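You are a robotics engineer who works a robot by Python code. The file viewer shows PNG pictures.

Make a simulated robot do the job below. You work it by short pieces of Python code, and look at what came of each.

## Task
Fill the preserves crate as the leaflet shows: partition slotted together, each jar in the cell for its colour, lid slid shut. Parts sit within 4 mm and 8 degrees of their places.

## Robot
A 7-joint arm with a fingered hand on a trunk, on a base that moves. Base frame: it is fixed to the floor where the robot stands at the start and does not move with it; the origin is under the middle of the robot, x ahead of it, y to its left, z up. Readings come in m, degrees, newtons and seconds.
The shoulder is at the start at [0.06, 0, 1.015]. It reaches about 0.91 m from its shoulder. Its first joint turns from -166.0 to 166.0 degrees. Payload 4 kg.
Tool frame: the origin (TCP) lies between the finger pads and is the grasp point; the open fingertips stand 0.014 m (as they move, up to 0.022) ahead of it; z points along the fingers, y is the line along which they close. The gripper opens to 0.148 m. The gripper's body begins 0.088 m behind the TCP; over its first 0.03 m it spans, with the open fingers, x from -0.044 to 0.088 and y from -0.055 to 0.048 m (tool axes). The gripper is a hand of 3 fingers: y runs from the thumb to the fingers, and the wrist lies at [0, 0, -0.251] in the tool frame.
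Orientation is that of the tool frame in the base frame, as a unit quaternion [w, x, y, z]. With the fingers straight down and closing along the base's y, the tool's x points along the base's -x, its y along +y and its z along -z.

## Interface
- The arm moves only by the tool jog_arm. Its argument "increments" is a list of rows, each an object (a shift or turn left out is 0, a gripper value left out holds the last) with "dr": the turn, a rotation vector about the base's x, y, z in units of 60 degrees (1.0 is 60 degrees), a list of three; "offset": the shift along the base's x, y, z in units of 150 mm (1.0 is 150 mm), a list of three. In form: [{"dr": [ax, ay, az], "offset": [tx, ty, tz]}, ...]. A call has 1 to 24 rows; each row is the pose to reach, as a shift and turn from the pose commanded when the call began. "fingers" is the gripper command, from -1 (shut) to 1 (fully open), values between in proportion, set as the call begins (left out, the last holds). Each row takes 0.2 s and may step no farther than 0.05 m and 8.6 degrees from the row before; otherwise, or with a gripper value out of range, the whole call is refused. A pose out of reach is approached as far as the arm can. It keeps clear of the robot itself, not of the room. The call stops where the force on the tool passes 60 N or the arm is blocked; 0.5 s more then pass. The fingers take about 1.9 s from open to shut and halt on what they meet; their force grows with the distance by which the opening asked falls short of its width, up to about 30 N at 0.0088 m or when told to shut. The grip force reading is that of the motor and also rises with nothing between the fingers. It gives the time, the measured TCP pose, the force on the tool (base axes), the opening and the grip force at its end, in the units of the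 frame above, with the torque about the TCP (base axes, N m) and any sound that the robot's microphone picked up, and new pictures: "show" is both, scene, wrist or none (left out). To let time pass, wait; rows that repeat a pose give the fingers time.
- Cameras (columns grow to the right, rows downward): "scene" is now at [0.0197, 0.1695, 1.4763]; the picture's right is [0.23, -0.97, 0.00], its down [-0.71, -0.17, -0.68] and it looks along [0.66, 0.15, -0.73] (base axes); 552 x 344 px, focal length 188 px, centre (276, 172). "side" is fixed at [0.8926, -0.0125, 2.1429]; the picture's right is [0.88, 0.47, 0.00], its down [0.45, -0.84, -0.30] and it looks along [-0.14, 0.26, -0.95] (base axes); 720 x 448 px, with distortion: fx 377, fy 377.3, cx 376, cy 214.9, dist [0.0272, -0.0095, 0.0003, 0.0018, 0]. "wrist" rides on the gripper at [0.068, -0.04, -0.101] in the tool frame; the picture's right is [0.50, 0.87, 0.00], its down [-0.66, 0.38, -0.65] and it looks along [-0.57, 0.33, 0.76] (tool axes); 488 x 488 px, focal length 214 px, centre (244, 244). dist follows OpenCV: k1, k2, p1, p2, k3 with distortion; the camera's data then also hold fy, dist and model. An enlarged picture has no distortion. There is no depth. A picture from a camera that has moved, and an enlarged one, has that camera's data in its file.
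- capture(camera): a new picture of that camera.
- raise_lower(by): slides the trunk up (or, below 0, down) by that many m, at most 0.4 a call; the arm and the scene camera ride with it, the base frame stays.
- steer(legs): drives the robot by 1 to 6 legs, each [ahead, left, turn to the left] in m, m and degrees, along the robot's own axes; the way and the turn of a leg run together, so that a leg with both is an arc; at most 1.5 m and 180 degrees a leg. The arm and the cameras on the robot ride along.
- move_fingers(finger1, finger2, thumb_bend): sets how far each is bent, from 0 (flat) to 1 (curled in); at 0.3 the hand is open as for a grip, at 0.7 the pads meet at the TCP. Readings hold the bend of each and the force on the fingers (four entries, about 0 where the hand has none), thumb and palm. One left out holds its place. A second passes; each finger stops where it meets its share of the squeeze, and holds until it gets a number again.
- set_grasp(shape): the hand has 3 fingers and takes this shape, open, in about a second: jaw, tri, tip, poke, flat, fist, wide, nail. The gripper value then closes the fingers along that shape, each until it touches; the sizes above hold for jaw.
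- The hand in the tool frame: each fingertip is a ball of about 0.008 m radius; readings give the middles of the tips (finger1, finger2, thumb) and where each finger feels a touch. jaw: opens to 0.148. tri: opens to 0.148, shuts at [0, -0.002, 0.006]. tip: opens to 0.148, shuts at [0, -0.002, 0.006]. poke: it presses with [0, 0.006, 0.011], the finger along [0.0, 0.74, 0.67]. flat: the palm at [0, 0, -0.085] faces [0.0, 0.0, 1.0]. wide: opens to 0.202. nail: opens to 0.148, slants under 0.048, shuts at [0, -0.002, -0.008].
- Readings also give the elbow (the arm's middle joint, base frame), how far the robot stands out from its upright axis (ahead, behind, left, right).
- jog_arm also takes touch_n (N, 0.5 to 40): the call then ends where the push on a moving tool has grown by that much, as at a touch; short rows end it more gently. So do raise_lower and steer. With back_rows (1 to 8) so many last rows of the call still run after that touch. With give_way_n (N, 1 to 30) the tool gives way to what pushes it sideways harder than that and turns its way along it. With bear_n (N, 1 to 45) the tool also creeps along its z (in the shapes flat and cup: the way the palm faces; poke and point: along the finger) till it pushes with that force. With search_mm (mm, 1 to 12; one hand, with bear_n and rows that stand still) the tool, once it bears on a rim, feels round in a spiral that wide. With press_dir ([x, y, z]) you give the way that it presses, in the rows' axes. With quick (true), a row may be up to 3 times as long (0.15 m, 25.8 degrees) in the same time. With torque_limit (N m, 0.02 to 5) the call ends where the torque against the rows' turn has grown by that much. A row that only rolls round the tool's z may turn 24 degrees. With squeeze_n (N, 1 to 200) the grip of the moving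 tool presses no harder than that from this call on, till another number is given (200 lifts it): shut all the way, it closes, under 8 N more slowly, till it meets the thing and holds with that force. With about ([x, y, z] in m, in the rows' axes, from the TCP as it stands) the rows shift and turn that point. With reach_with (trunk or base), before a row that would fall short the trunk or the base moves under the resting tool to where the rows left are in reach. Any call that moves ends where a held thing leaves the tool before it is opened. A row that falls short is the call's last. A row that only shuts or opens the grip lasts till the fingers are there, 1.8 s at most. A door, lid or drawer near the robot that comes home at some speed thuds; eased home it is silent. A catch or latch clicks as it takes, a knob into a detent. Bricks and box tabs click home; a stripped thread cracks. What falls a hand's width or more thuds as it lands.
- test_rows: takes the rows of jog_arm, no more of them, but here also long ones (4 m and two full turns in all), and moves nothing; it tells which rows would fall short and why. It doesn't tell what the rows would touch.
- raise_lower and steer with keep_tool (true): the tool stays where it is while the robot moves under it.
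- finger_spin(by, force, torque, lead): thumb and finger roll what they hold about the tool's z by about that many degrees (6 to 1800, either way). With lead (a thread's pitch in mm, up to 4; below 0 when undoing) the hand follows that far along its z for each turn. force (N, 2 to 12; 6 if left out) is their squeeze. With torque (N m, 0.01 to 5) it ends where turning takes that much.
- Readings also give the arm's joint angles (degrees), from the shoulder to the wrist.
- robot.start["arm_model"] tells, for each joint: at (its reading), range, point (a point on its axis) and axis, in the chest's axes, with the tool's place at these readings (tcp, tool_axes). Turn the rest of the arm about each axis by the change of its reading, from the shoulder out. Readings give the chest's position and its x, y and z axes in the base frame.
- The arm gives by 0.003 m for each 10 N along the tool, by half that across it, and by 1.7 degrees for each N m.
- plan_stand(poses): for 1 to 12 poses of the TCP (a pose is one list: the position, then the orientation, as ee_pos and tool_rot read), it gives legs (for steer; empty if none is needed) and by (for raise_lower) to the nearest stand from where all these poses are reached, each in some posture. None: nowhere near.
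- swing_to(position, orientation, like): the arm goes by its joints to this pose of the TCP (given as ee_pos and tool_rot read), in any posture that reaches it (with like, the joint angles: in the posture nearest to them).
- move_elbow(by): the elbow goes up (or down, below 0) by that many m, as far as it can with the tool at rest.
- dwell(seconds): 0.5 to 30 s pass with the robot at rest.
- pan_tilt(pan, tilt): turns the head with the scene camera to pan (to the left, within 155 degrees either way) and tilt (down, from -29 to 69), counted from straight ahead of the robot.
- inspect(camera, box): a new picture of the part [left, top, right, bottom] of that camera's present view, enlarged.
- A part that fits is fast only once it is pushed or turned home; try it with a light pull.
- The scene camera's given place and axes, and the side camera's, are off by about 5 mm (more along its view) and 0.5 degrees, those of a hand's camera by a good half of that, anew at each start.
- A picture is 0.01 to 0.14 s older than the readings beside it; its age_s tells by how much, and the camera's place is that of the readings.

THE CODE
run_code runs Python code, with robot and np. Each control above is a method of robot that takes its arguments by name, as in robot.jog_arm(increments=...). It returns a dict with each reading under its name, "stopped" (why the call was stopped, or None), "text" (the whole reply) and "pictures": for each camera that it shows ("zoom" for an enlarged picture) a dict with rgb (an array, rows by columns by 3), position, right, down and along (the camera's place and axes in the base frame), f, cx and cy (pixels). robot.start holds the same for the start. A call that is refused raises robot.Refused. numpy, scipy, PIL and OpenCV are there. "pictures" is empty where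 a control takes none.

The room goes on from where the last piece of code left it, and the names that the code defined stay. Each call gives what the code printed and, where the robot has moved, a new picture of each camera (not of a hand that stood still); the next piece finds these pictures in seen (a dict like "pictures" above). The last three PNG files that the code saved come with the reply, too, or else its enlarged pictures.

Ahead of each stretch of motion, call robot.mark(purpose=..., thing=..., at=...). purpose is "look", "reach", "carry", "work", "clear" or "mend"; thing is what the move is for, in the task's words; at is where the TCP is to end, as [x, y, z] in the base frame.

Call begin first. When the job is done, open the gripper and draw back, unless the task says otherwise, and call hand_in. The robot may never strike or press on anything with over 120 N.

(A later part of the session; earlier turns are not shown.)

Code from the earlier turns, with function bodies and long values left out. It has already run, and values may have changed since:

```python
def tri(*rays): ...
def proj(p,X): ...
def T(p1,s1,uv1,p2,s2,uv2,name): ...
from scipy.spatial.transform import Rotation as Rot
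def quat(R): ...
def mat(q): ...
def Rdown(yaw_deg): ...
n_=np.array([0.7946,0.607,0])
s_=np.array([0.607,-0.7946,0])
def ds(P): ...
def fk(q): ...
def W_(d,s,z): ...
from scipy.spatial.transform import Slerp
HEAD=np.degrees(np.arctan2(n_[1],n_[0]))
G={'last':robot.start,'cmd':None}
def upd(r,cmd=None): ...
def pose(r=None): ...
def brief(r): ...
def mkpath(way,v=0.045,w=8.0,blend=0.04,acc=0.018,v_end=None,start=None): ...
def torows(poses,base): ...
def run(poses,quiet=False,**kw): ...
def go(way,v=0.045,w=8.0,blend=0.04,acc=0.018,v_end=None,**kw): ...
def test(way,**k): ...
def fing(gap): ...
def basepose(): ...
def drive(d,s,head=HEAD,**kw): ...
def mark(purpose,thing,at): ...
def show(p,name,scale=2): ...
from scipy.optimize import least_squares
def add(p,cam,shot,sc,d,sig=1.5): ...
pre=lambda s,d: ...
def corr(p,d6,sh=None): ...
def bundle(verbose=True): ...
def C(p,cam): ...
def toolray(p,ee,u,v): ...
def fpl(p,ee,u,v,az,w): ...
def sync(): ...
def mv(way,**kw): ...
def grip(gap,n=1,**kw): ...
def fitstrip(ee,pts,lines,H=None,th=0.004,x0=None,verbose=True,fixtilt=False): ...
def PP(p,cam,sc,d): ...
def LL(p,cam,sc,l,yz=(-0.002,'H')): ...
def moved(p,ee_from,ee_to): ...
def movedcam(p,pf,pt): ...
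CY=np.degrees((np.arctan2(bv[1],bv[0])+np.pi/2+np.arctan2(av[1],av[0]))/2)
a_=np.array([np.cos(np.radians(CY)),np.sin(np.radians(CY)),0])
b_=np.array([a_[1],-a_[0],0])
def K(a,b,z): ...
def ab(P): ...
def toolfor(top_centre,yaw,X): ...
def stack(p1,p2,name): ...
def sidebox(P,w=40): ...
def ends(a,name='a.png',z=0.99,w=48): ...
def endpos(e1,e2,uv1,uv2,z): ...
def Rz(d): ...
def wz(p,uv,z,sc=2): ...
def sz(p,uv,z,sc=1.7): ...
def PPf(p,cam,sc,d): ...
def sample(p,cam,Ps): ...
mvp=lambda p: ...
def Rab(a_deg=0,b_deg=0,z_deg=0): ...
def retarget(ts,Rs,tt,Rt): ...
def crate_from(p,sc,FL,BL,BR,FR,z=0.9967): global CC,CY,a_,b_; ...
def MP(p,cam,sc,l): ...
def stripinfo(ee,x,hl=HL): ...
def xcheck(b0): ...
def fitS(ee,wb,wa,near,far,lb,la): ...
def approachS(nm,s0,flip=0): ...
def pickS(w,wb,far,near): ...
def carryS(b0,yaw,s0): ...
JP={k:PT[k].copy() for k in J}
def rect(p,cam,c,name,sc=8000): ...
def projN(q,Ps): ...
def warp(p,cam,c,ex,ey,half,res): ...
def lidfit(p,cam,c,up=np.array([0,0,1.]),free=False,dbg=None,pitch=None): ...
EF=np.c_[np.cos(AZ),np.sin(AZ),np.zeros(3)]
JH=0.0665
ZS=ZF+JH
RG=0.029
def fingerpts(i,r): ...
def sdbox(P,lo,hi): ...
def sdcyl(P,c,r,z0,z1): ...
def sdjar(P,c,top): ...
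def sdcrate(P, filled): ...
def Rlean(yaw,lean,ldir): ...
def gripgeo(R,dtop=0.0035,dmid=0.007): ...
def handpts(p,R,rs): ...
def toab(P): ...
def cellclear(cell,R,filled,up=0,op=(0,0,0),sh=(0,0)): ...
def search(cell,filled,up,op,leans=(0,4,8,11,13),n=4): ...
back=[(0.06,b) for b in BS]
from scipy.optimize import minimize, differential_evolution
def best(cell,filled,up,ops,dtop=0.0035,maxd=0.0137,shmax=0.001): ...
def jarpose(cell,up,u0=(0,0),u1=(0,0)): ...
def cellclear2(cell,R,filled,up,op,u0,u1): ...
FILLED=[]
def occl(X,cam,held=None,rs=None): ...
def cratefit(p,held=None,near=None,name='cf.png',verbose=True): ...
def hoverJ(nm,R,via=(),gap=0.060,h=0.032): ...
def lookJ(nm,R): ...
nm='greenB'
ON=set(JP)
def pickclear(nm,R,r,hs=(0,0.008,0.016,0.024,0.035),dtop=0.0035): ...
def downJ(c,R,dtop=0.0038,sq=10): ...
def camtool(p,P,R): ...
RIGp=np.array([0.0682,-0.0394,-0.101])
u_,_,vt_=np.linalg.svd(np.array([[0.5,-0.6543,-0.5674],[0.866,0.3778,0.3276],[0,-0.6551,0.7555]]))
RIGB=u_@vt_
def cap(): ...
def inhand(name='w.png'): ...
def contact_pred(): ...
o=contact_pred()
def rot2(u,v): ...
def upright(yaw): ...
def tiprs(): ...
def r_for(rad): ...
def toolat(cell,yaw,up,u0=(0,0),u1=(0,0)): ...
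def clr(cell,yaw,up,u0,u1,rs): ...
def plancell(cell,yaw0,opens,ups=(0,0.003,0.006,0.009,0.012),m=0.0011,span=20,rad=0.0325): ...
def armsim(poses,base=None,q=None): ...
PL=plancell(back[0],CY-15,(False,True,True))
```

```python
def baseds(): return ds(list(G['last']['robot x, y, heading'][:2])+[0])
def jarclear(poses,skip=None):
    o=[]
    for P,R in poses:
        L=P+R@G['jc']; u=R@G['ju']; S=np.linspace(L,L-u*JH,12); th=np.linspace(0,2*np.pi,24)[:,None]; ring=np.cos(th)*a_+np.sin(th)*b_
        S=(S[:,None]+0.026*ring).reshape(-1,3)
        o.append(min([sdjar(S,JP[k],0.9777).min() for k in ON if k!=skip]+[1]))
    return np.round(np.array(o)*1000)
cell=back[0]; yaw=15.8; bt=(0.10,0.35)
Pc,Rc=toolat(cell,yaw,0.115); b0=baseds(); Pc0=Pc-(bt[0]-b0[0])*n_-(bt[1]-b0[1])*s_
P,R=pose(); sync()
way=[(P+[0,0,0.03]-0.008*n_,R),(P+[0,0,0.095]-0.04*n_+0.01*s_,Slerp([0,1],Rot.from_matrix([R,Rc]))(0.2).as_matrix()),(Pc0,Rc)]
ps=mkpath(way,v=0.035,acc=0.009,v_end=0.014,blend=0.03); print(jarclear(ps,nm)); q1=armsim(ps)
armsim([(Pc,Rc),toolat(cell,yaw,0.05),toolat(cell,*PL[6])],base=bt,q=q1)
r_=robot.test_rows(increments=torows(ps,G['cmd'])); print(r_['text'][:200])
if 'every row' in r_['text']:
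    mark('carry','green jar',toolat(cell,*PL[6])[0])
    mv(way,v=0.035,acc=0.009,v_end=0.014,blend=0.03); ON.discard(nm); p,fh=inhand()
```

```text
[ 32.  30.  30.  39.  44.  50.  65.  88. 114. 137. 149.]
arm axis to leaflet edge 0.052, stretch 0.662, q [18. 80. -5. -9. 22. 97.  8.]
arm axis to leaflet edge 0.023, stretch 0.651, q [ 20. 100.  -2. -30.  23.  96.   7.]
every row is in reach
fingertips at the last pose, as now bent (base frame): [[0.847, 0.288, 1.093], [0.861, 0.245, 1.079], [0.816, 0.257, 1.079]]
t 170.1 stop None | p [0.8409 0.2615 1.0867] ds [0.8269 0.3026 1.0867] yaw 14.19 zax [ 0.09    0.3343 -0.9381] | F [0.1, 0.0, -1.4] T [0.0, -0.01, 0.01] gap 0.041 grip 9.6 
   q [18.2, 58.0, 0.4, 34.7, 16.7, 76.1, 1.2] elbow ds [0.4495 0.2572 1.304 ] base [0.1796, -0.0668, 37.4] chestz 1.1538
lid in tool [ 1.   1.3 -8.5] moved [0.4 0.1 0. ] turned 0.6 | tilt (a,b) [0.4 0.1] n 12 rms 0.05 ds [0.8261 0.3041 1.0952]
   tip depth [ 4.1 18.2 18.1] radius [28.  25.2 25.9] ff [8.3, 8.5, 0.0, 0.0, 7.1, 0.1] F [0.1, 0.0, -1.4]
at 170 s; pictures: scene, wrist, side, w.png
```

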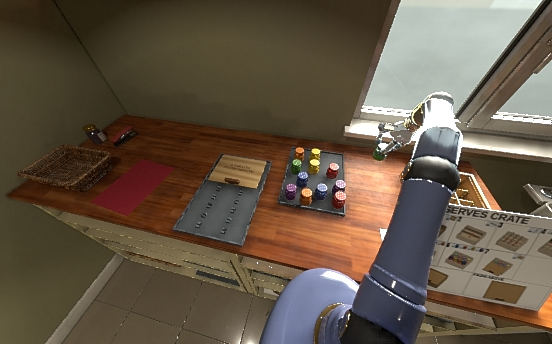

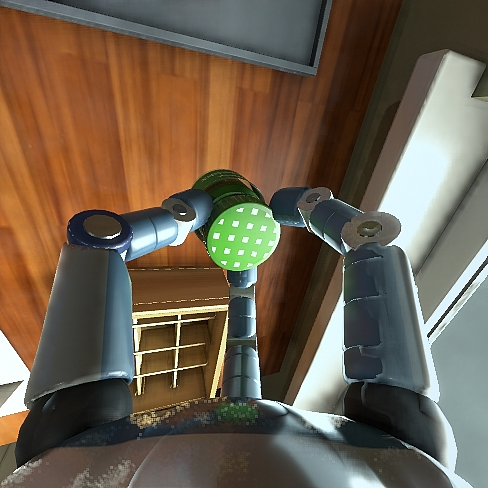

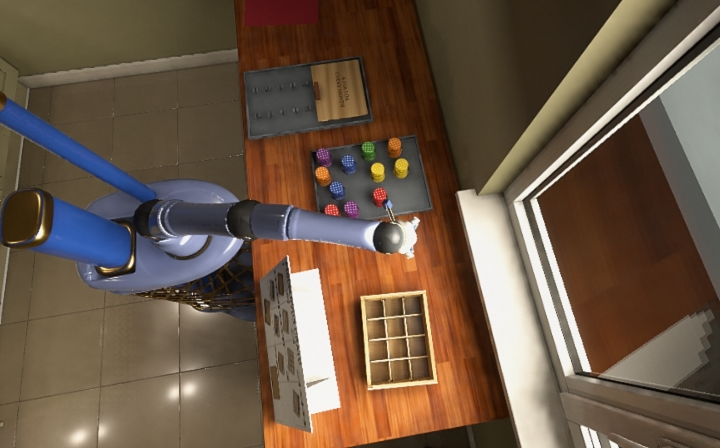

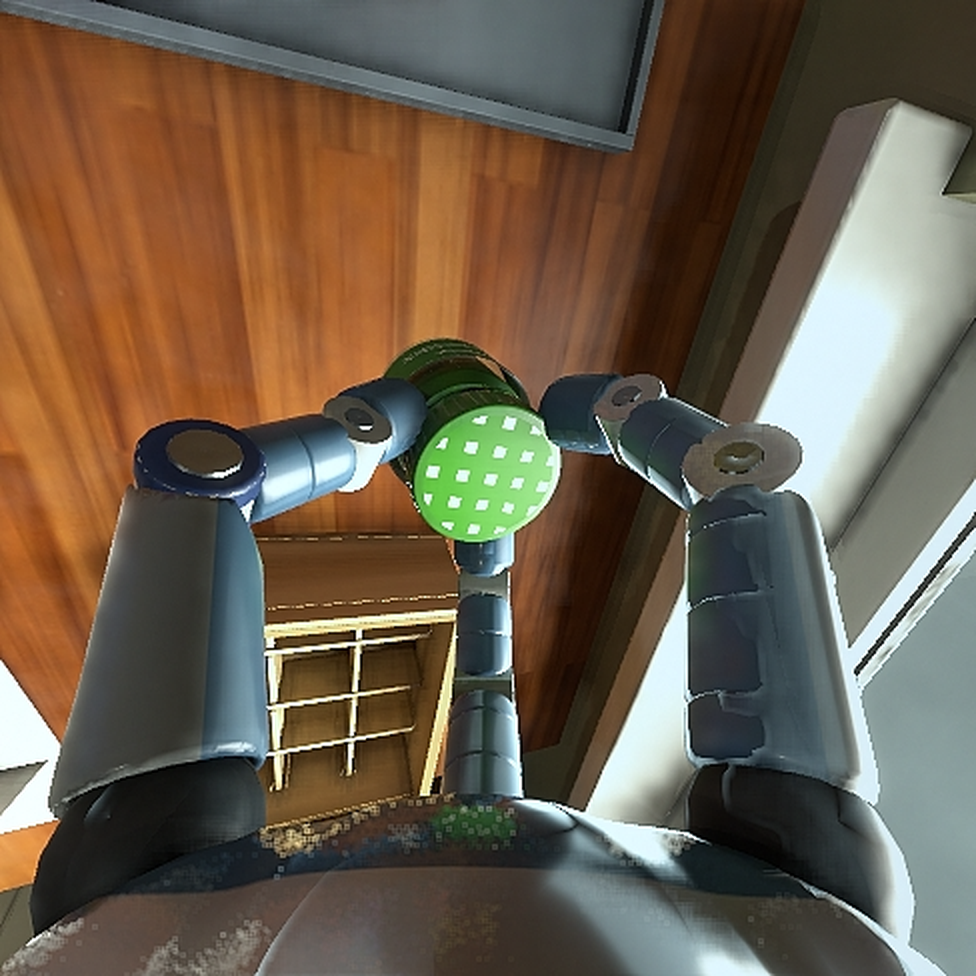

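```python
QLO=np.array([r[0] for r in robot.start['arm_model']['range']]); QHI=np.array([r[1] for r in robot.start['arm_model']['range']])
def armsim(poses,base=None,q=None):
    l=G['last']; ch=np.array(l['chest position']); A=np.array(l['chest axes']).T
    if base is not None: ch=W_(base[0],base[1],1.154); A=Rz(HEAD)
    q=np.array(q if q is not None else l['joint angles'],float); worst=9; ext=0; err=0
    E=np.linspace(W_(0.503,0.322,1.168),W_(0.522,0.74,1.168),40)
    for P,R in poses:
        Pt,Rt=A.T@(P-ch),A.T@R; q0_=q.copy(); q[3]=max(q[3],20)
        def fn(x):
            p_,R_,_=fk(x); return np.r_[(p_-Pt)*1000,Rot.from_matrix(R_@Rt.T).as_rotvec()*200,(x-q0_)*0.02]
        s=least_squares(fn,np.clip(q,QLO+.1,QHI-.1),bounds=(QLO,QHI),max_nfev=40); q=s.x; pts=fk(q)[2]@A.T+ch; err=max(err,np.linalg.norm(s.fun[:6]))
        S=np.vstack([np.linspace(pts[1],pts[3],12),np.linspace(pts[3],pts[4],5),np.linspace(pts[4],pts[5],12)])
        worst=min(worst,np.linalg.norm(S[:,None]-E,axis=-1).min()); ext=max(ext,np.linalg.norm(pts[5]-pts[1]))
    print('arm axis to leaflet edge %.3f, stretch %.3f, err %.1f q'%(worst,ext,err),np.round(q)); return q
for s in (0.35,0.38,0.42):
    armsim([toolat(cell,yaw,0.115),toolat(cell,yaw,0.05),toolat(cell,*PL[6])],base=(0.10,s))
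armsim([(W_(0.7554,0.6399,0.9522),Rdown(-53.7))],base=(0.0958,0.544),q=[2.2, 58.0, -17.8, 58.3, 19.6, 66.5, 71.6])
```

```text
arm axis to leaflet edge 0.129, stretch 0.648, err 0.0 q [22. 58.  5. 56. 21. 54. -9.]
arm axis to leaflet edge 0.135, stretch 0.640, err 0.0 q [20. 56.  5. 60. 21. 51. -7.]
arm axis to leaflet edge 0.140, stretch 0.631, err 0.0 q [16. 54.  5. 65. 21. 47. -4.]
arm axis to leaflet edge 0.131, stretch 0.609, err 0.0 q [ -0.  58. -19.  60.  18.  65.  73.]
at 170 s; pictures: none, as the robot has not moved
```

```python
def cellcheck(cell,name='cf.png',verbose=False):
    p,f=inhand(None); sh,dz=cratefit(p,held=f['c'],near=cell,name=None if not name else name,verbose=verbose)
    B=ab(f['c']-f['up']*JH); e=B[:2]-np.array(cell)-sh
    print('  jar bottom off cell centre (a,b) mm',np.round(e*1000,1),'height over partition %.1f'%((B[2]-0.956-dz)*1000))
    G['sh']=sh[0]*a_+sh[1]*b_; G['dz']=dz
    return e
drive(0.10,0.352)
P,R=pose(); print(ab(P+R@G['jc']))
Ph,Rh=toolat(cell,yaw,0.050,(-0.001,0.001)); Pm,_=toolat(cell,yaw,0.092,(-0.006,0.006))
mv([(Pm,Rh),(Ph,Rh)],v=0.016,acc=0.008,v_end=0.006,blend=0.01)
e=cellcheck(cell,verbose=True)
```

```text
t 172.1 stop None | p [0.9525 0.1118 1.0869] ds [0.8247 0.4893 1.0869] yaw 14.34 zax [ 0.0911  0.3332 -0.9384] | F [0.2, 0.0, -2.0] T [0.01, 0.01, -0.02] gap 0.041 grip 10.4 
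   q [18.1, 58.2, 0.3, 34.2, 16.6, 76.3, 1.4] elbow ds [0.4483 0.443  1.3017] base [0.2882, -0.2176, 37.3] chestz 1.154
   base ds [0.0969 0.3478 0.    ] chest ds [0.0972 0.3481 1.154 ]
[ 0.0585 -0.0905  1.0954]
t 174.1 stop None | p [0.9551 0.1118 1.0209] ds [0.8268 0.4909 1.0209] yaw 14.03 zax [ 0.0981  0.3381 -0.936 ] | F [0.6, -0.1, -2.1] T [-0.01, -0.01, -0.03] gap 0.0412 grip 9.9 
   q [18.7, 58.5, 1.2, 45.2, 17.4, 65.1, -2.4] elbow ds [0.447  0.4462 1.2984] base [0.2879, -0.2173, 37.3] chestz 1.154
lid in tool [ 1.2  2.  -8.6] moved [ 0.3  0.7 -0.1] turned 0.7 | tilt (a,b) [ 0.5 -0.4] n 12 rms 0.06 ds [0.8265 0.4924 1.0297]
   tip depth [ 4.7 18.2 18.9] radius [28.8 24.3 24.4] ff [8.8, 9.3, 0.0, 0.0, 7.8, 0.1] F [0.6, -0.1, -2.1]
     a -0.032 at -0.090 off 0.4 str 20.5 n17 res 0.4
     a 0.032 at -0.022 off -0.5 str 18.5 n15 res -0.1
     a 0.032 at 0.030 off -0.6 str 15.1 n23 res -0.1
     a 0.032 at 0.090 off -1.0 str 14.1 n23 res -0.3
     b -0.058 at -0.065 off -0.2 str 9.3 n14 res 0.4
     b 0.002 at 0.057 off -0.7 str 9.6 n20 res -0.2
     b 0.002 at 0.017 off -0.6 str 15.3 n6 res -0.0
     b 0.062 at 0.059 off -0.4 str 8.5 n22 res 0.3
     b 0.062 at 0.017 off -0.6 str 12.0 n6 res 0.2
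  crate seen at the cell: shift mm [-0.3 -0.2] turn -0.15 dz -0.6 n 9
  jar bottom off cell centre (a,b) mm [1.  1.5] height over partition 7.8
at 174 s; pictures: scene, wrist, side, cf.png
```

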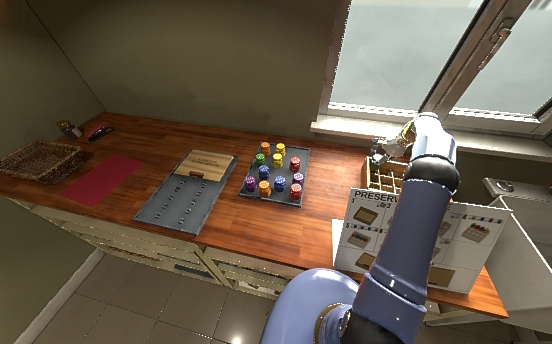

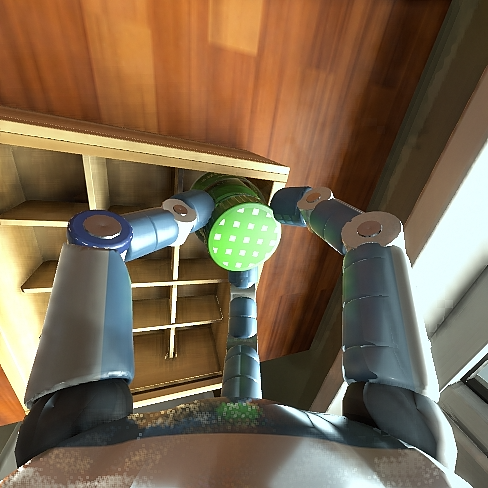

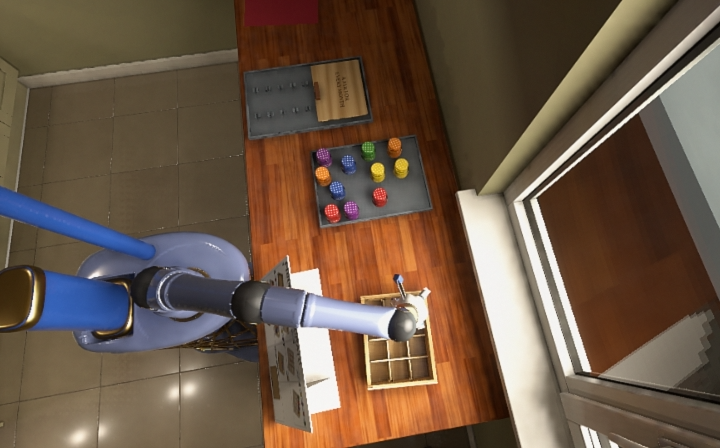

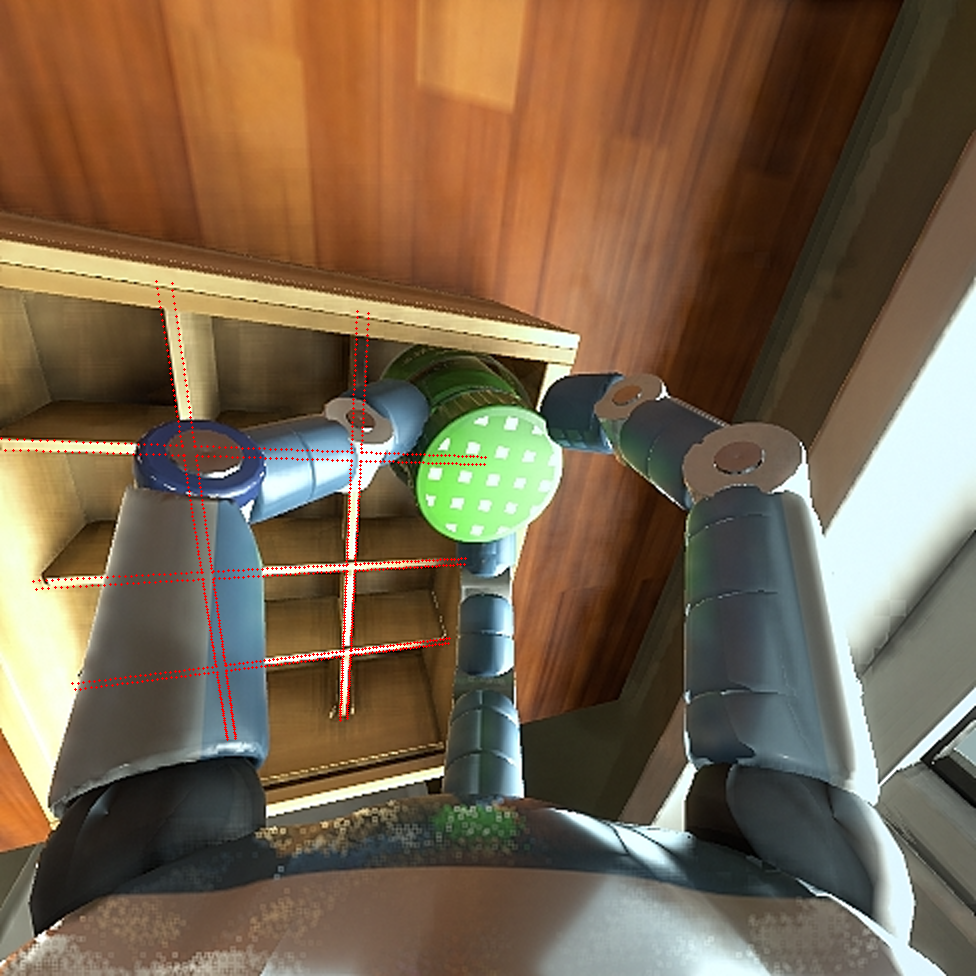

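```python
def lower(cell,yaw,up,u0=(0,0),u1=(0,0),tn=3.0,v=0.005):
    o=G['sh']+[0,0,G['dz']]
    way=[toolat(cell,yaw,0.045),toolat(cell,yaw,0.032),toolat(cell,yaw,up,u0,u1)]
    print('room on the way',[float(np.round((sdcrate(toab(handpts(P,R,tiprs())[0]),FILLED)-handpts(P,R,tiprs())[1]).min()*1000,1)) for P,R in mkpath(way[1:],v=0.005,acc=0.005,blend=0.003,start=way[0])])
    r=mv([(P+o,R) for P,R in way],v=v,w=1.5,acc=v,blend=0.003,touch_n=tn)
    p,f=inhand(); print('  jar over the floor %.1f mm'%((f['c'][2]-ZS-G['dz'])*1000))
    return r
r=lower(cell,*PL[6])
```

```text
room on the way [9.1, 8.3, 4.4, 1.6, 0.4, 0.3, 0.3, 0.4]
t 176.4 stop None | p [0.9524 0.1075 0.9787] ds [0.822  0.4927 0.9787] yaw 13.19 zax [ 0.1196  0.4199 -0.8996] | F [-1.7, -0.4, -1.4] T [0.02, -0.03, 0.01] gap 0.041 grip 9.8 
   q [22.5, 58.0, 5.2, 55.8, 21.3, 53.7, -9.5] elbow ds [0.4418 0.461  1.3033] base [0.2879, -0.2173, 37.3] chestz 1.1545
lid in tool [ 0.9  1.9 -8.6] moved [-0.4 -0.  -0. ] turned 0.5 | tilt (a,b) [-3.   3.2] n 12 rms 0.06 ds [0.821  0.4949 0.9872]
   tip depth [ 4.2 18.1 19. ] radius [29.  24.4 24.3] ff [9.9, 9.7, 0.1, 0.0, 7.7, 0.1] F [-1.7, -0.4, -1.4]
  jar over the floor 6.9 mm
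at 176 s; pictures: scene, wrist, side, w.png
```

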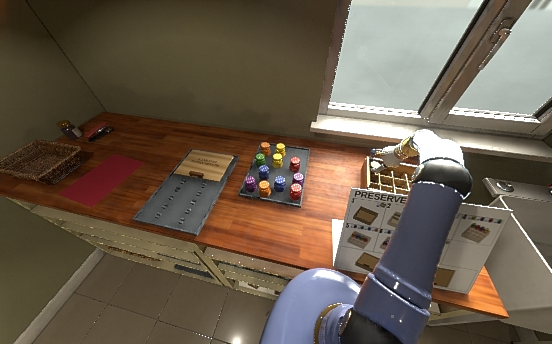

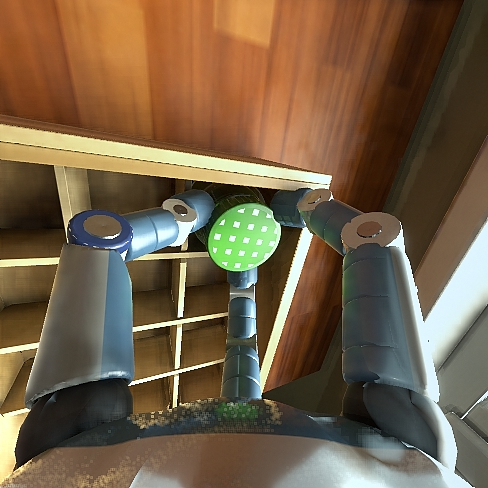

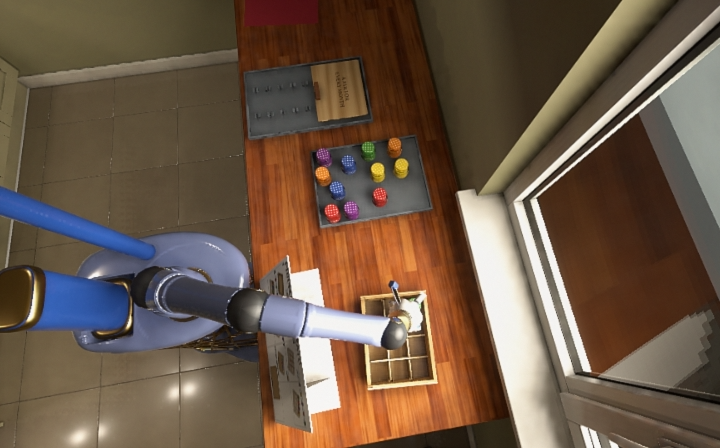

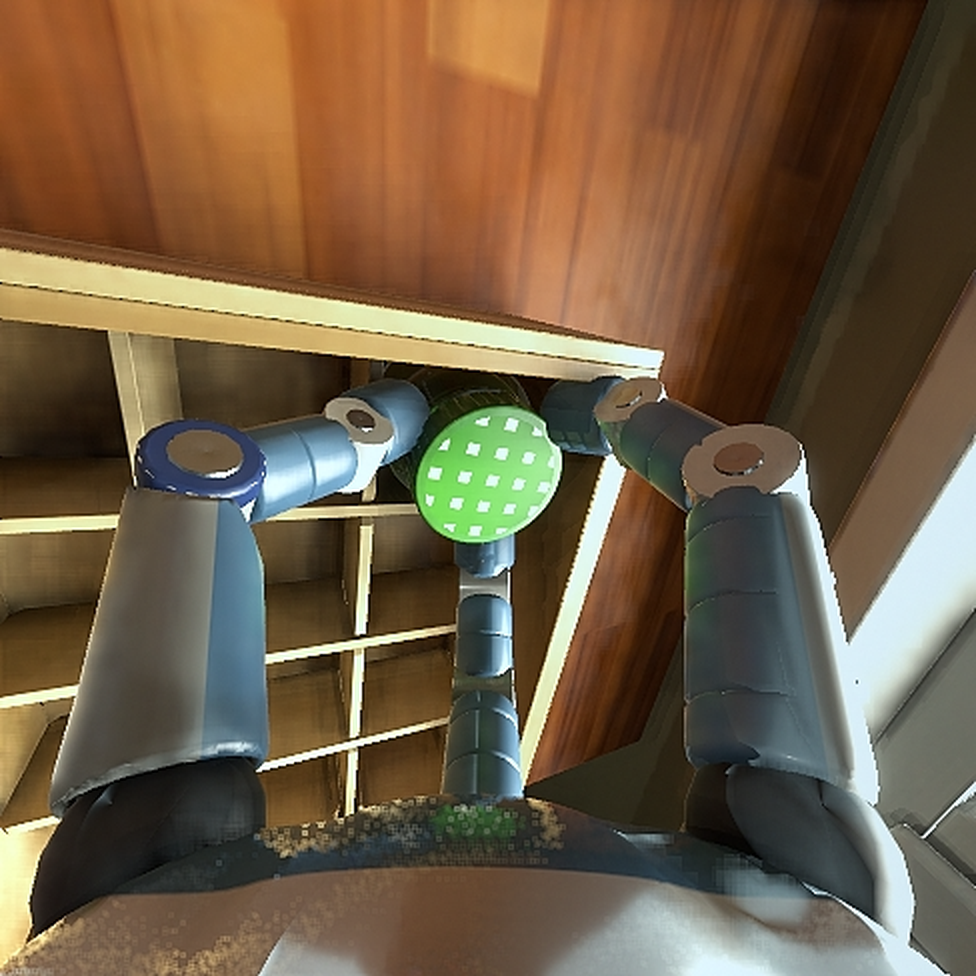

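```python
def bendfor(r): return float(0.54-(r-0.0385)/0.19)
def letgo(opens,rad=0.034):
    rs=r_for(rad); kw={k:bendfor(rs[i]) for i,k in enumerate(('finger1','finger2','thumb_bend')) if opens[i]}
    r=robot.move_fingers(**kw); upd(r); print(kw,'| t',r['time'],'F',r['force'],'bend',r['bend'],'ff',r['finger forces'],'r',np.round(tiprs()*1000,1),[l for l in r['text'].split('\n') if 'sound' in l or 'heard' in l]); return r
def seat(cell):
    p=cap(); f=lidfit(p,'wrist',K(*cell,ZS)+G['sh'],free=True); A=ab(f['c']-G['sh'])
    print('seated: off',np.round((A[:2]-cell)*1000,1),'z %.1f'%((A[2]-ZS-G['dz'])*1000),'tilt',np.round(np.degrees([f['up']@a_,f['up']@b_]),1),'n',f['n']); show(p,'w.png',2); return f
P,R=pose(); mark('clear','green jar',P+[0,0,0.06])
r=letgo((0,1,1)); f=seat(cell)
```

```text
{'finger2': 0.5478947368421053, 'thumb_bend': 0.5557894736842105} | t 177.5 F [-0.9, -0.1, 0.7] bend [0.6, 0.55, 0.55] ff [0.2, 0.0, 0.1, 0.0, 0.0, 0.1] r [26.3 36.2 34.2] []
seated: off [-1.8 -0.6] z -1.4 tilt [-0.1  0.2] n 12
at 178 s; pictures: scene, wrist, side, w.png
```

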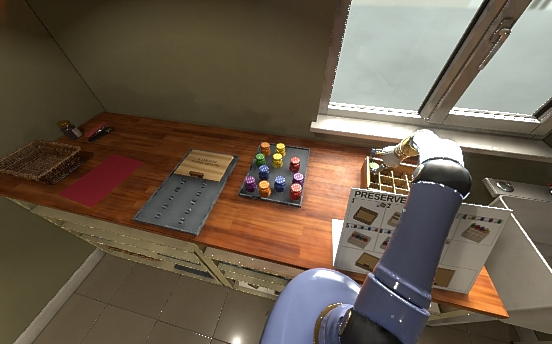

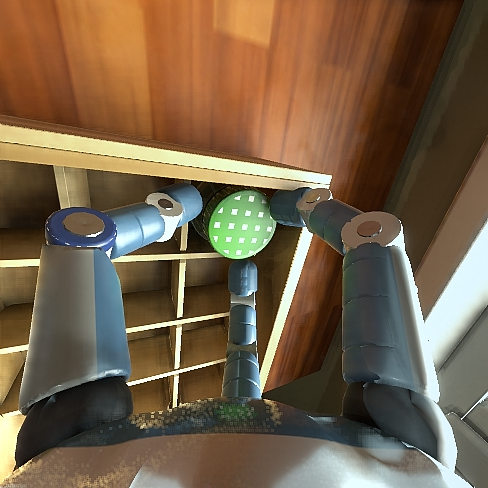

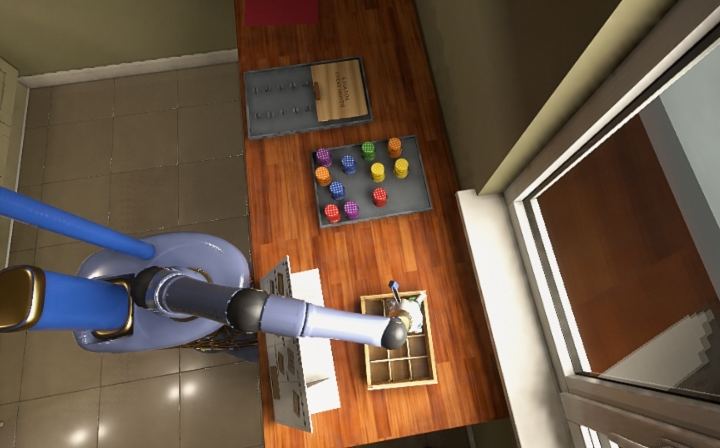

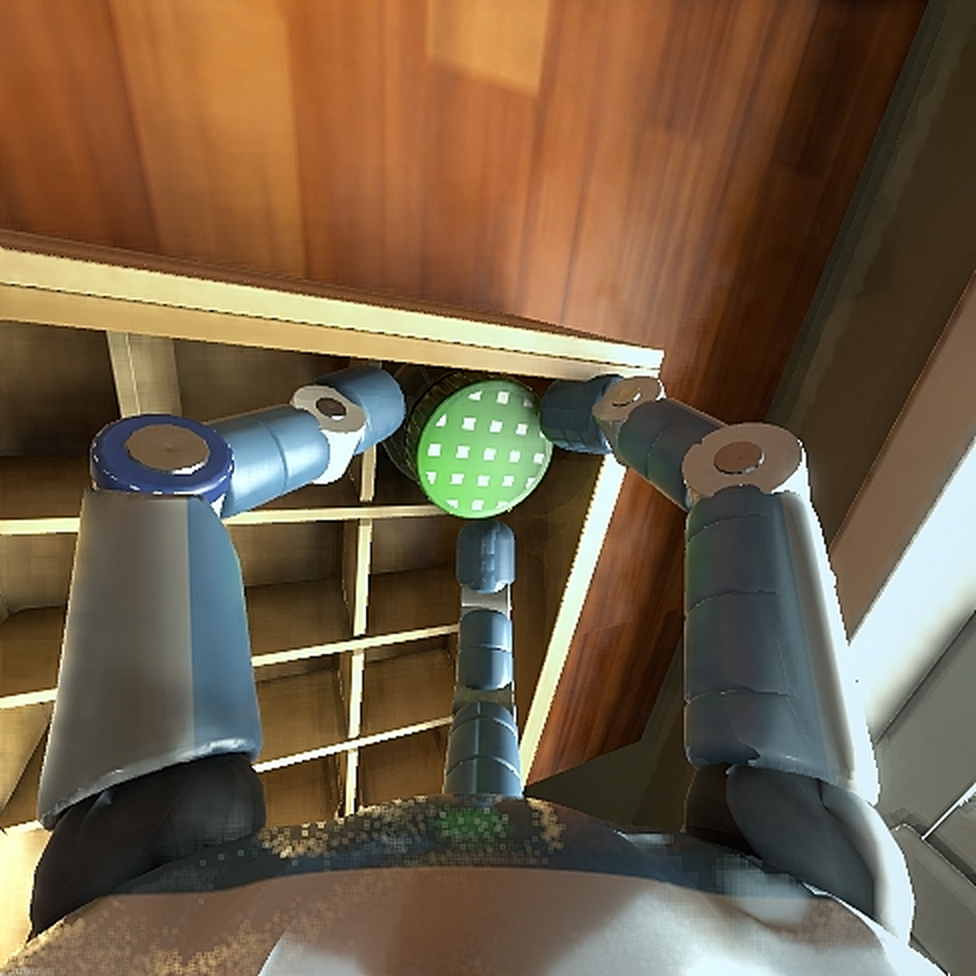

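```python
def roomalong(ps,rs=None):
    rs=tiprs() if rs is None else rs; o=[]
    for P,R in ps:
        S,rad=handpts(P,R,rs); d=(sdcrate(toab(S),FILLED)-rad).min() if abs(ab(P)[1])<0.2 else 1
        o.append(min([d]+[(sdjar(S,JP[k],0.9777)-rad).min() for k in ON]))
    return np.round(np.array(o)*1000).astype(int)
def azto(L,bt): return np.degrees(np.arctan2(*(L-W_(bt[0]+0.06,bt[1],0))[[1,0]]))
def relbase(P,bt): b0=baseds(); return P-(bt[0]-b0[0])*n_-(bt[1]-b0[1])*s_
def lookJ(nm):
    p=cap(); show(p,'w.png',2); G['pw']=p
    f=lidfit(p,'wrist',JP[nm]); f2=lidfit(p,'wrist',f['c'],free=True)
    print('lid flat: shift ds mm',np.round((ds(f['c'])-ds(JP[nm]))*1000,1),'n',f['n'],'rms %.2f'%f['rms'],'| free',np.round((ds(f2['c'])-ds(JP[nm]))*1000,1),'up',np.round(np.degrees([f2['up']@n_,f2['up']@s_]),1),'rms %.2f'%f2['rms'])
    return f,f2
FILLED.append(back[0]); DONE={'greenB':back[0]}
nm='yellowB'; bt=(0.10,0.07); az=azto(JP[nm],bt); Rp=Rlean(az-60,19,az+180); print(pickclear(nm,Rp,0.038),gripgeo(Rp,0.0042)[2])
pg=JP[nm]+gripgeo(Rp,0.0042)[0]; ph=pg-0.03*Rp[:,2]+[0,0,0.033]
P,R=pose(); sync()
way=[(P-0.025*R[:,2],R),(P-0.025*R[:,2]+[0,0,0.05],R),(relbase(ph,bt)+0.07*s_+[0,0,0.018],Rp),(relbase(ph,bt),Rp)]
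ps=mkpath(way,v=0.035,acc=0.008,v_end=0.014,blend=0.025); print(roomalong(ps)); armsim(ps)
r_=robot.test_rows(increments=torows(ps,G['cmd'])); print(r_['text'][:100])
if 'every row' in r_['text']:
    mv(way,v=0.035,acc=0.008,v_end=0.014,blend=0.025)
    mark('reach','yellow jar',pg); drive(*bt); f,f2=lookJ(nm)
```

```text
(array([59.2, 34.7, 15.5]), array([5. , 3.2, 3.2])) [0.0042 0.019  0.019 ]
[  2  10  17  31  33  38  33  38 203 174 149 137]
arm axis to leaflet edge 0.132, stretch 0.634, err 0.0 q [ -9.  57. -14.  48.  14.  57.  54.]
every row is in reach
fingertips at the last pose, as now bent (base frame): [[0.889, 0.296, 1.035],
t 180.3 stop None | p [0.8687 0.277  1.0319] ds [0.8584 0.3072 1.0319] yaw -20.59 zax [ 0.2444  0.2147 -0.9456] | F [-1.3, 0.1, -0.5] T [-0.03, 0.0, -0.04] gap 0.0392 grip 0.1 
   q [-8.7, 56.0, -13.4, 49.0, 13.5, 57.0, 54.2] elbow ds [0.4529 0.3106 1.3137] base [0.2879, -0.2173, 37.3] chestz 1.1545
t 182.6 stop None | p [0.7005 0.5018 1.0316] ds [0.8612 0.0265 1.0316] yaw -20.48 zax [ 0.2425  0.2137 -0.9463] | F [-0.1, 0.1, -0.5] T [-0.01, -0.01, 0.01] gap 0.0392 grip 0.1 
   q [-8.7, 55.9, -13.3, 49.2, 13.5, 56.9, 54.1] elbow ds [0.4569 0.0317 1.3126] base [0.1196, 0.0048, 37.5] chestz 1.1549
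   base ds [0.0979 0.0688 0.    ] chest ds [0.1002 0.0678 1.1549]
lid flat: shift ds mm [-0.9  1.1  0. ] n 13 rms 0.04 | free [-0.7  2.2 -2.6] up [ 0.3 -0.2] rms 0.04
at 183 s; pictures: scene, wrist, side, w.png
```

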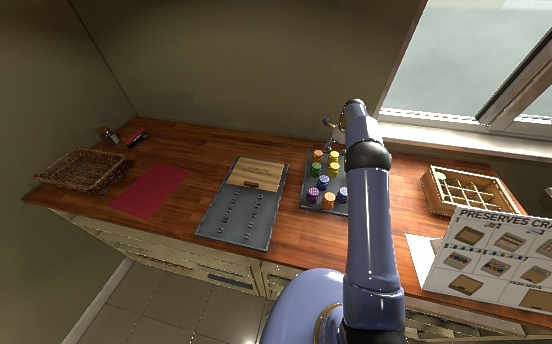

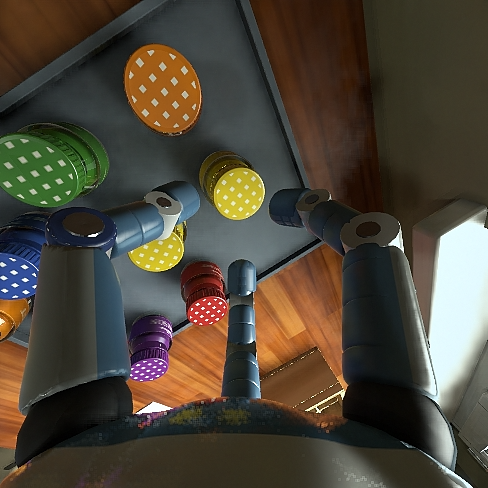

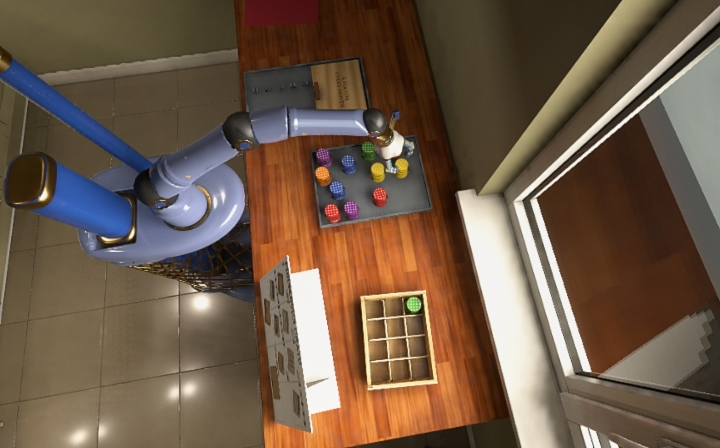

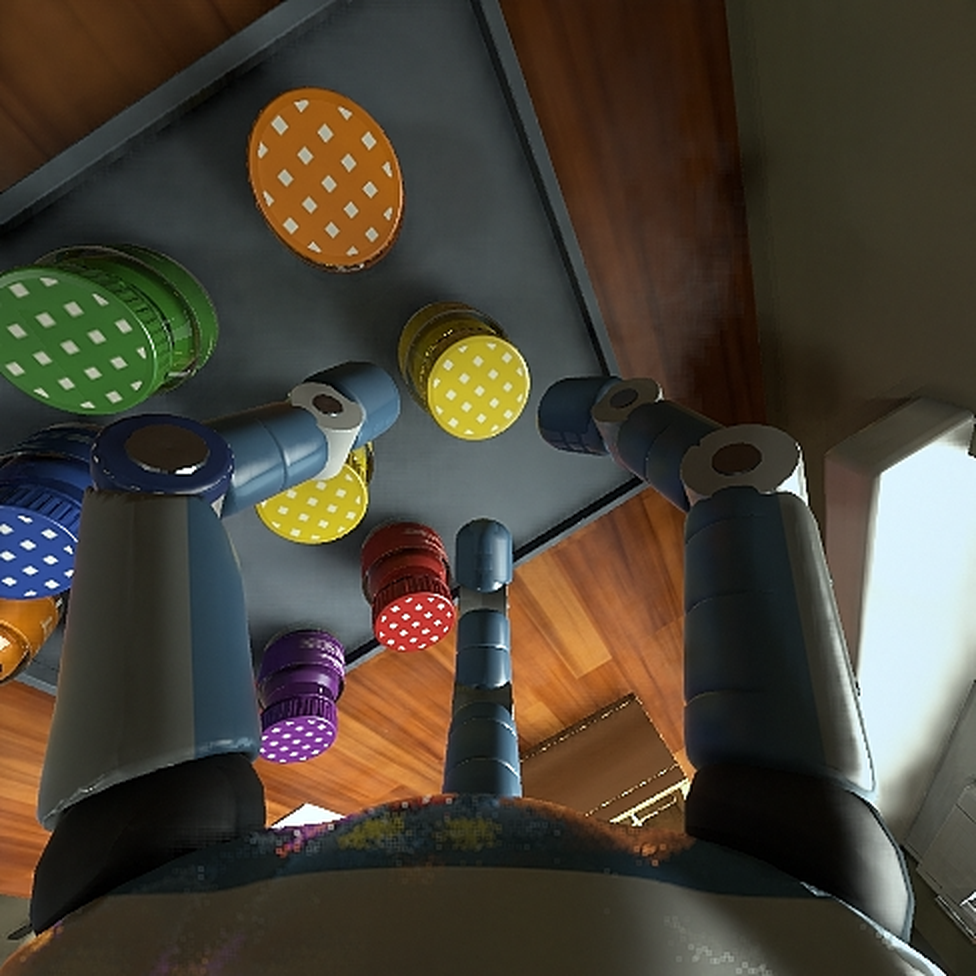

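```python
def downJ(c,R,dtop=0.0042,gap=0.060,sq=10):
    off=gripgeo(R,dtop)[0]; pg=c+off
    r=mv([(pg-0.022*R[:,2],R),(pg,R)],v=0.005,acc=0.005,blend=0.01,touch_n=4,fingers=fing(gap))
    G['jc'],G['ju']=R.T@(-off),R.T@np.array([0,0,1.])
    p,fh=inhand(None); o=contact_pred()
    if not r['stopped'] and o[:,1].min()>0.0028 and np.ptp(o[:,0])<0.008:
        grip(0,3,squeeze_n=sq); p,fh=inhand(); return True
    print('NOT CLOSED'); show(p,'w.png',2)
ok=downJ(0.4*f['c']+0.6*f2['c'],Rp)
```

```text
t 185.8 stop None | p [0.7109 0.5045 0.9702] ds [0.8711 0.0306 0.9702] yaw -20.60 zax [ 0.2448  0.2174 -0.9449] | F [0.7, -0.4, 0.2] T [-0.01, 0.02, 0.03] gap 0.0601 grip 0.0 
   q [-7.8, 62.2, -12.5, 48.0, 14.2, 51.8, 53.4] elbow ds [0.4698 0.0336 1.2797] base [0.1198, 0.0046, 37.5] chestz 1.1549
lid in tool [ 3.7  1.9 -5. ] moved [-0.3 -0.4  2.4] turned 0.5 | tilt (a,b) [ 0.  -0.3] n 13 rms 0.04 ds [0.8733 0.0303 0.9763]
   tip depth [-0.3 17.8 17.7] radius [35.5 36.9 37.9] ff [0.1, 0.1, 0.1, 0.0, 0.0, 0.0] F [0.7, -0.4, 0.2]
   at contact: r [31.  29.2 29.3] depth [ 1.6 16.8 16.3]
NOT CLOSED
at 186 s; pictures: scene, wrist, side, w.png
```

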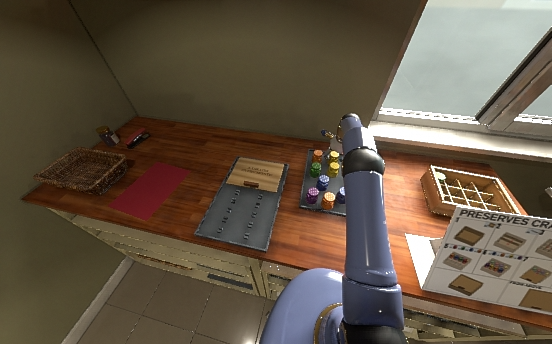

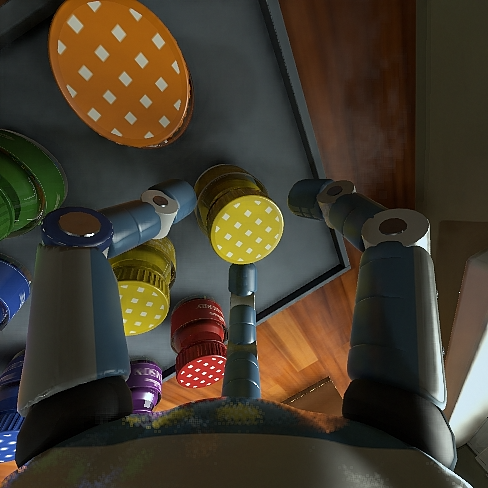

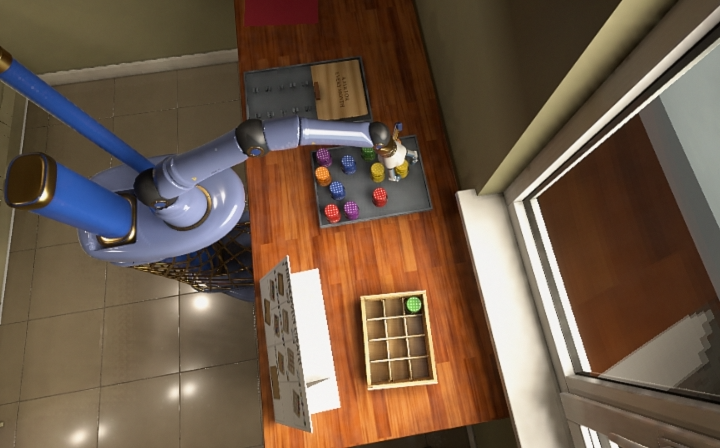

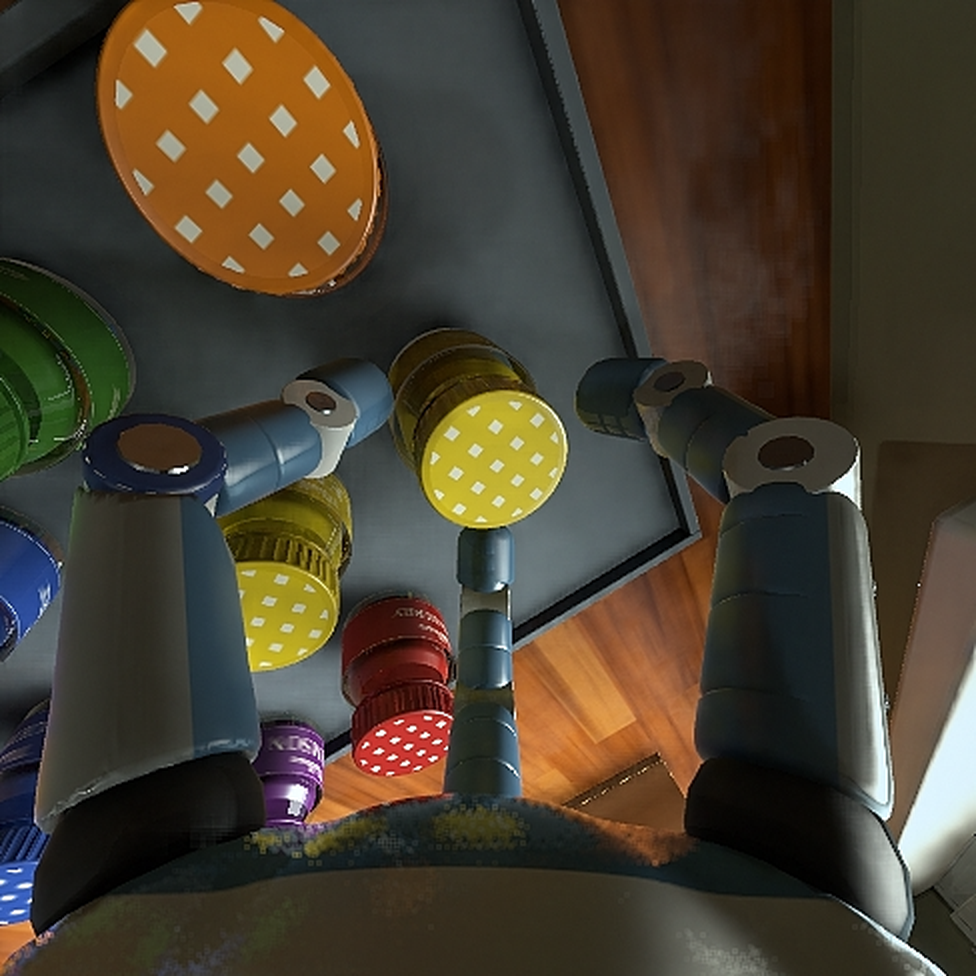

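```python
P,R=pose()
mv([(P+[0,0,-0.0028],R)],v=0.005,acc=0.005)
p,fh=inhand(None); o=contact_pred()
if o[:,1].min()>0.0028:
    grip(0,3,squeeze_n=10); p,fh=inhand()
cell=back[3]; PL=plancell(cell,CY-45-60,(False,True,True),ups=(0.004,0.006,0.008))
```

```text
t 186.6 stop None | p [0.7109 0.5039 0.9671] ds [0.8707 0.0311 0.9671] yaw -20.48 zax [ 0.2429  0.2164 -0.9456] | F [0.8, 0.3, -0.5] T [-0.01, 0.03, 0.0] gap 0.0601 grip 0.0 
   q [-7.7, 62.5, -12.4, 47.9, 14.2, 51.6, 53.3] elbow ds [0.4735 0.0323 1.2785] base [0.1198, 0.0046, 37.5] chestz 1.1549
lid in tool [ 4.8  1.4 -8.1] moved [ 1.1 -0.5 -3. ] turned 0.1 | tilt (a,b) [ 0.2 -0.2] n 13 rms 0.04 ds [0.8726 0.0298 0.9763]
   tip depth [ 2.8 20.9 20.9] radius [35.9 37.7 36.9] ff [0.0, 0.1, 0.1, 0.1, 0.0, 0.0] F [0.8, 0.3, -0.5]
   at contact: r [30.6 28.5 30.4] depth [ 4.8 19.8 19.7]
t 188.8 stop None | p [0.7108 0.5058 0.9671] ds [0.8718 0.0295 0.9671] yaw -20.42 zax [ 0.243   0.2167 -0.9455] | F [-0.1, -0.3, 0.5] T [-0.04, -0.03, -0.01] gap 0.0397 grip 8.3 
   q [-7.8, 62.6, -12.5, 47.6, 14.2, 51.8, 53.4] elbow ds [0.4714 0.0319 1.2751] base [0.1198, 0.0046, 37.5] chestz 1.1549
   tips [[0.026, 0.0146, 0.0044], [-0.0208, 0.012, 0.0061], [0.0, -0.0256, 0.0049]] ff [6.2, 7.6, 0.0, 0.0, 7.0, 0.0]
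lid in tool [ 4.2  1.7 -8.6] moved [-0.6  0.3 -0.5] turned 1.2 | tilt (a,b) [-0.8  0.6] n 13 rms 0.05 ds [0.8732 0.0289 0.9767]
   tip depth [ 4.5 19.  18.3] radius [28.1 24.2 24.7] ff [6.2, 7.6, 0.0, 0.0, 7.0, 0.0] F [-0.1, -0.3, 0.5]
up 4 yaw -69.9 u0 [1.  0.3] u1 [-0.9 -1.1] clear [-0.9 -0.9 -0.9]
up 6 yaw -70.5 u0 [0.9 1. ] u1 [-1.  -1.1] clear [0.2 1.2 0.4]
up 8 yaw -70.0 u0 [1.1 0.9] u1 [-1.1 -1.1] clear [0.7 2.9 2.5]
at 189 s; pictures: scene, wrist, side, w.png
```

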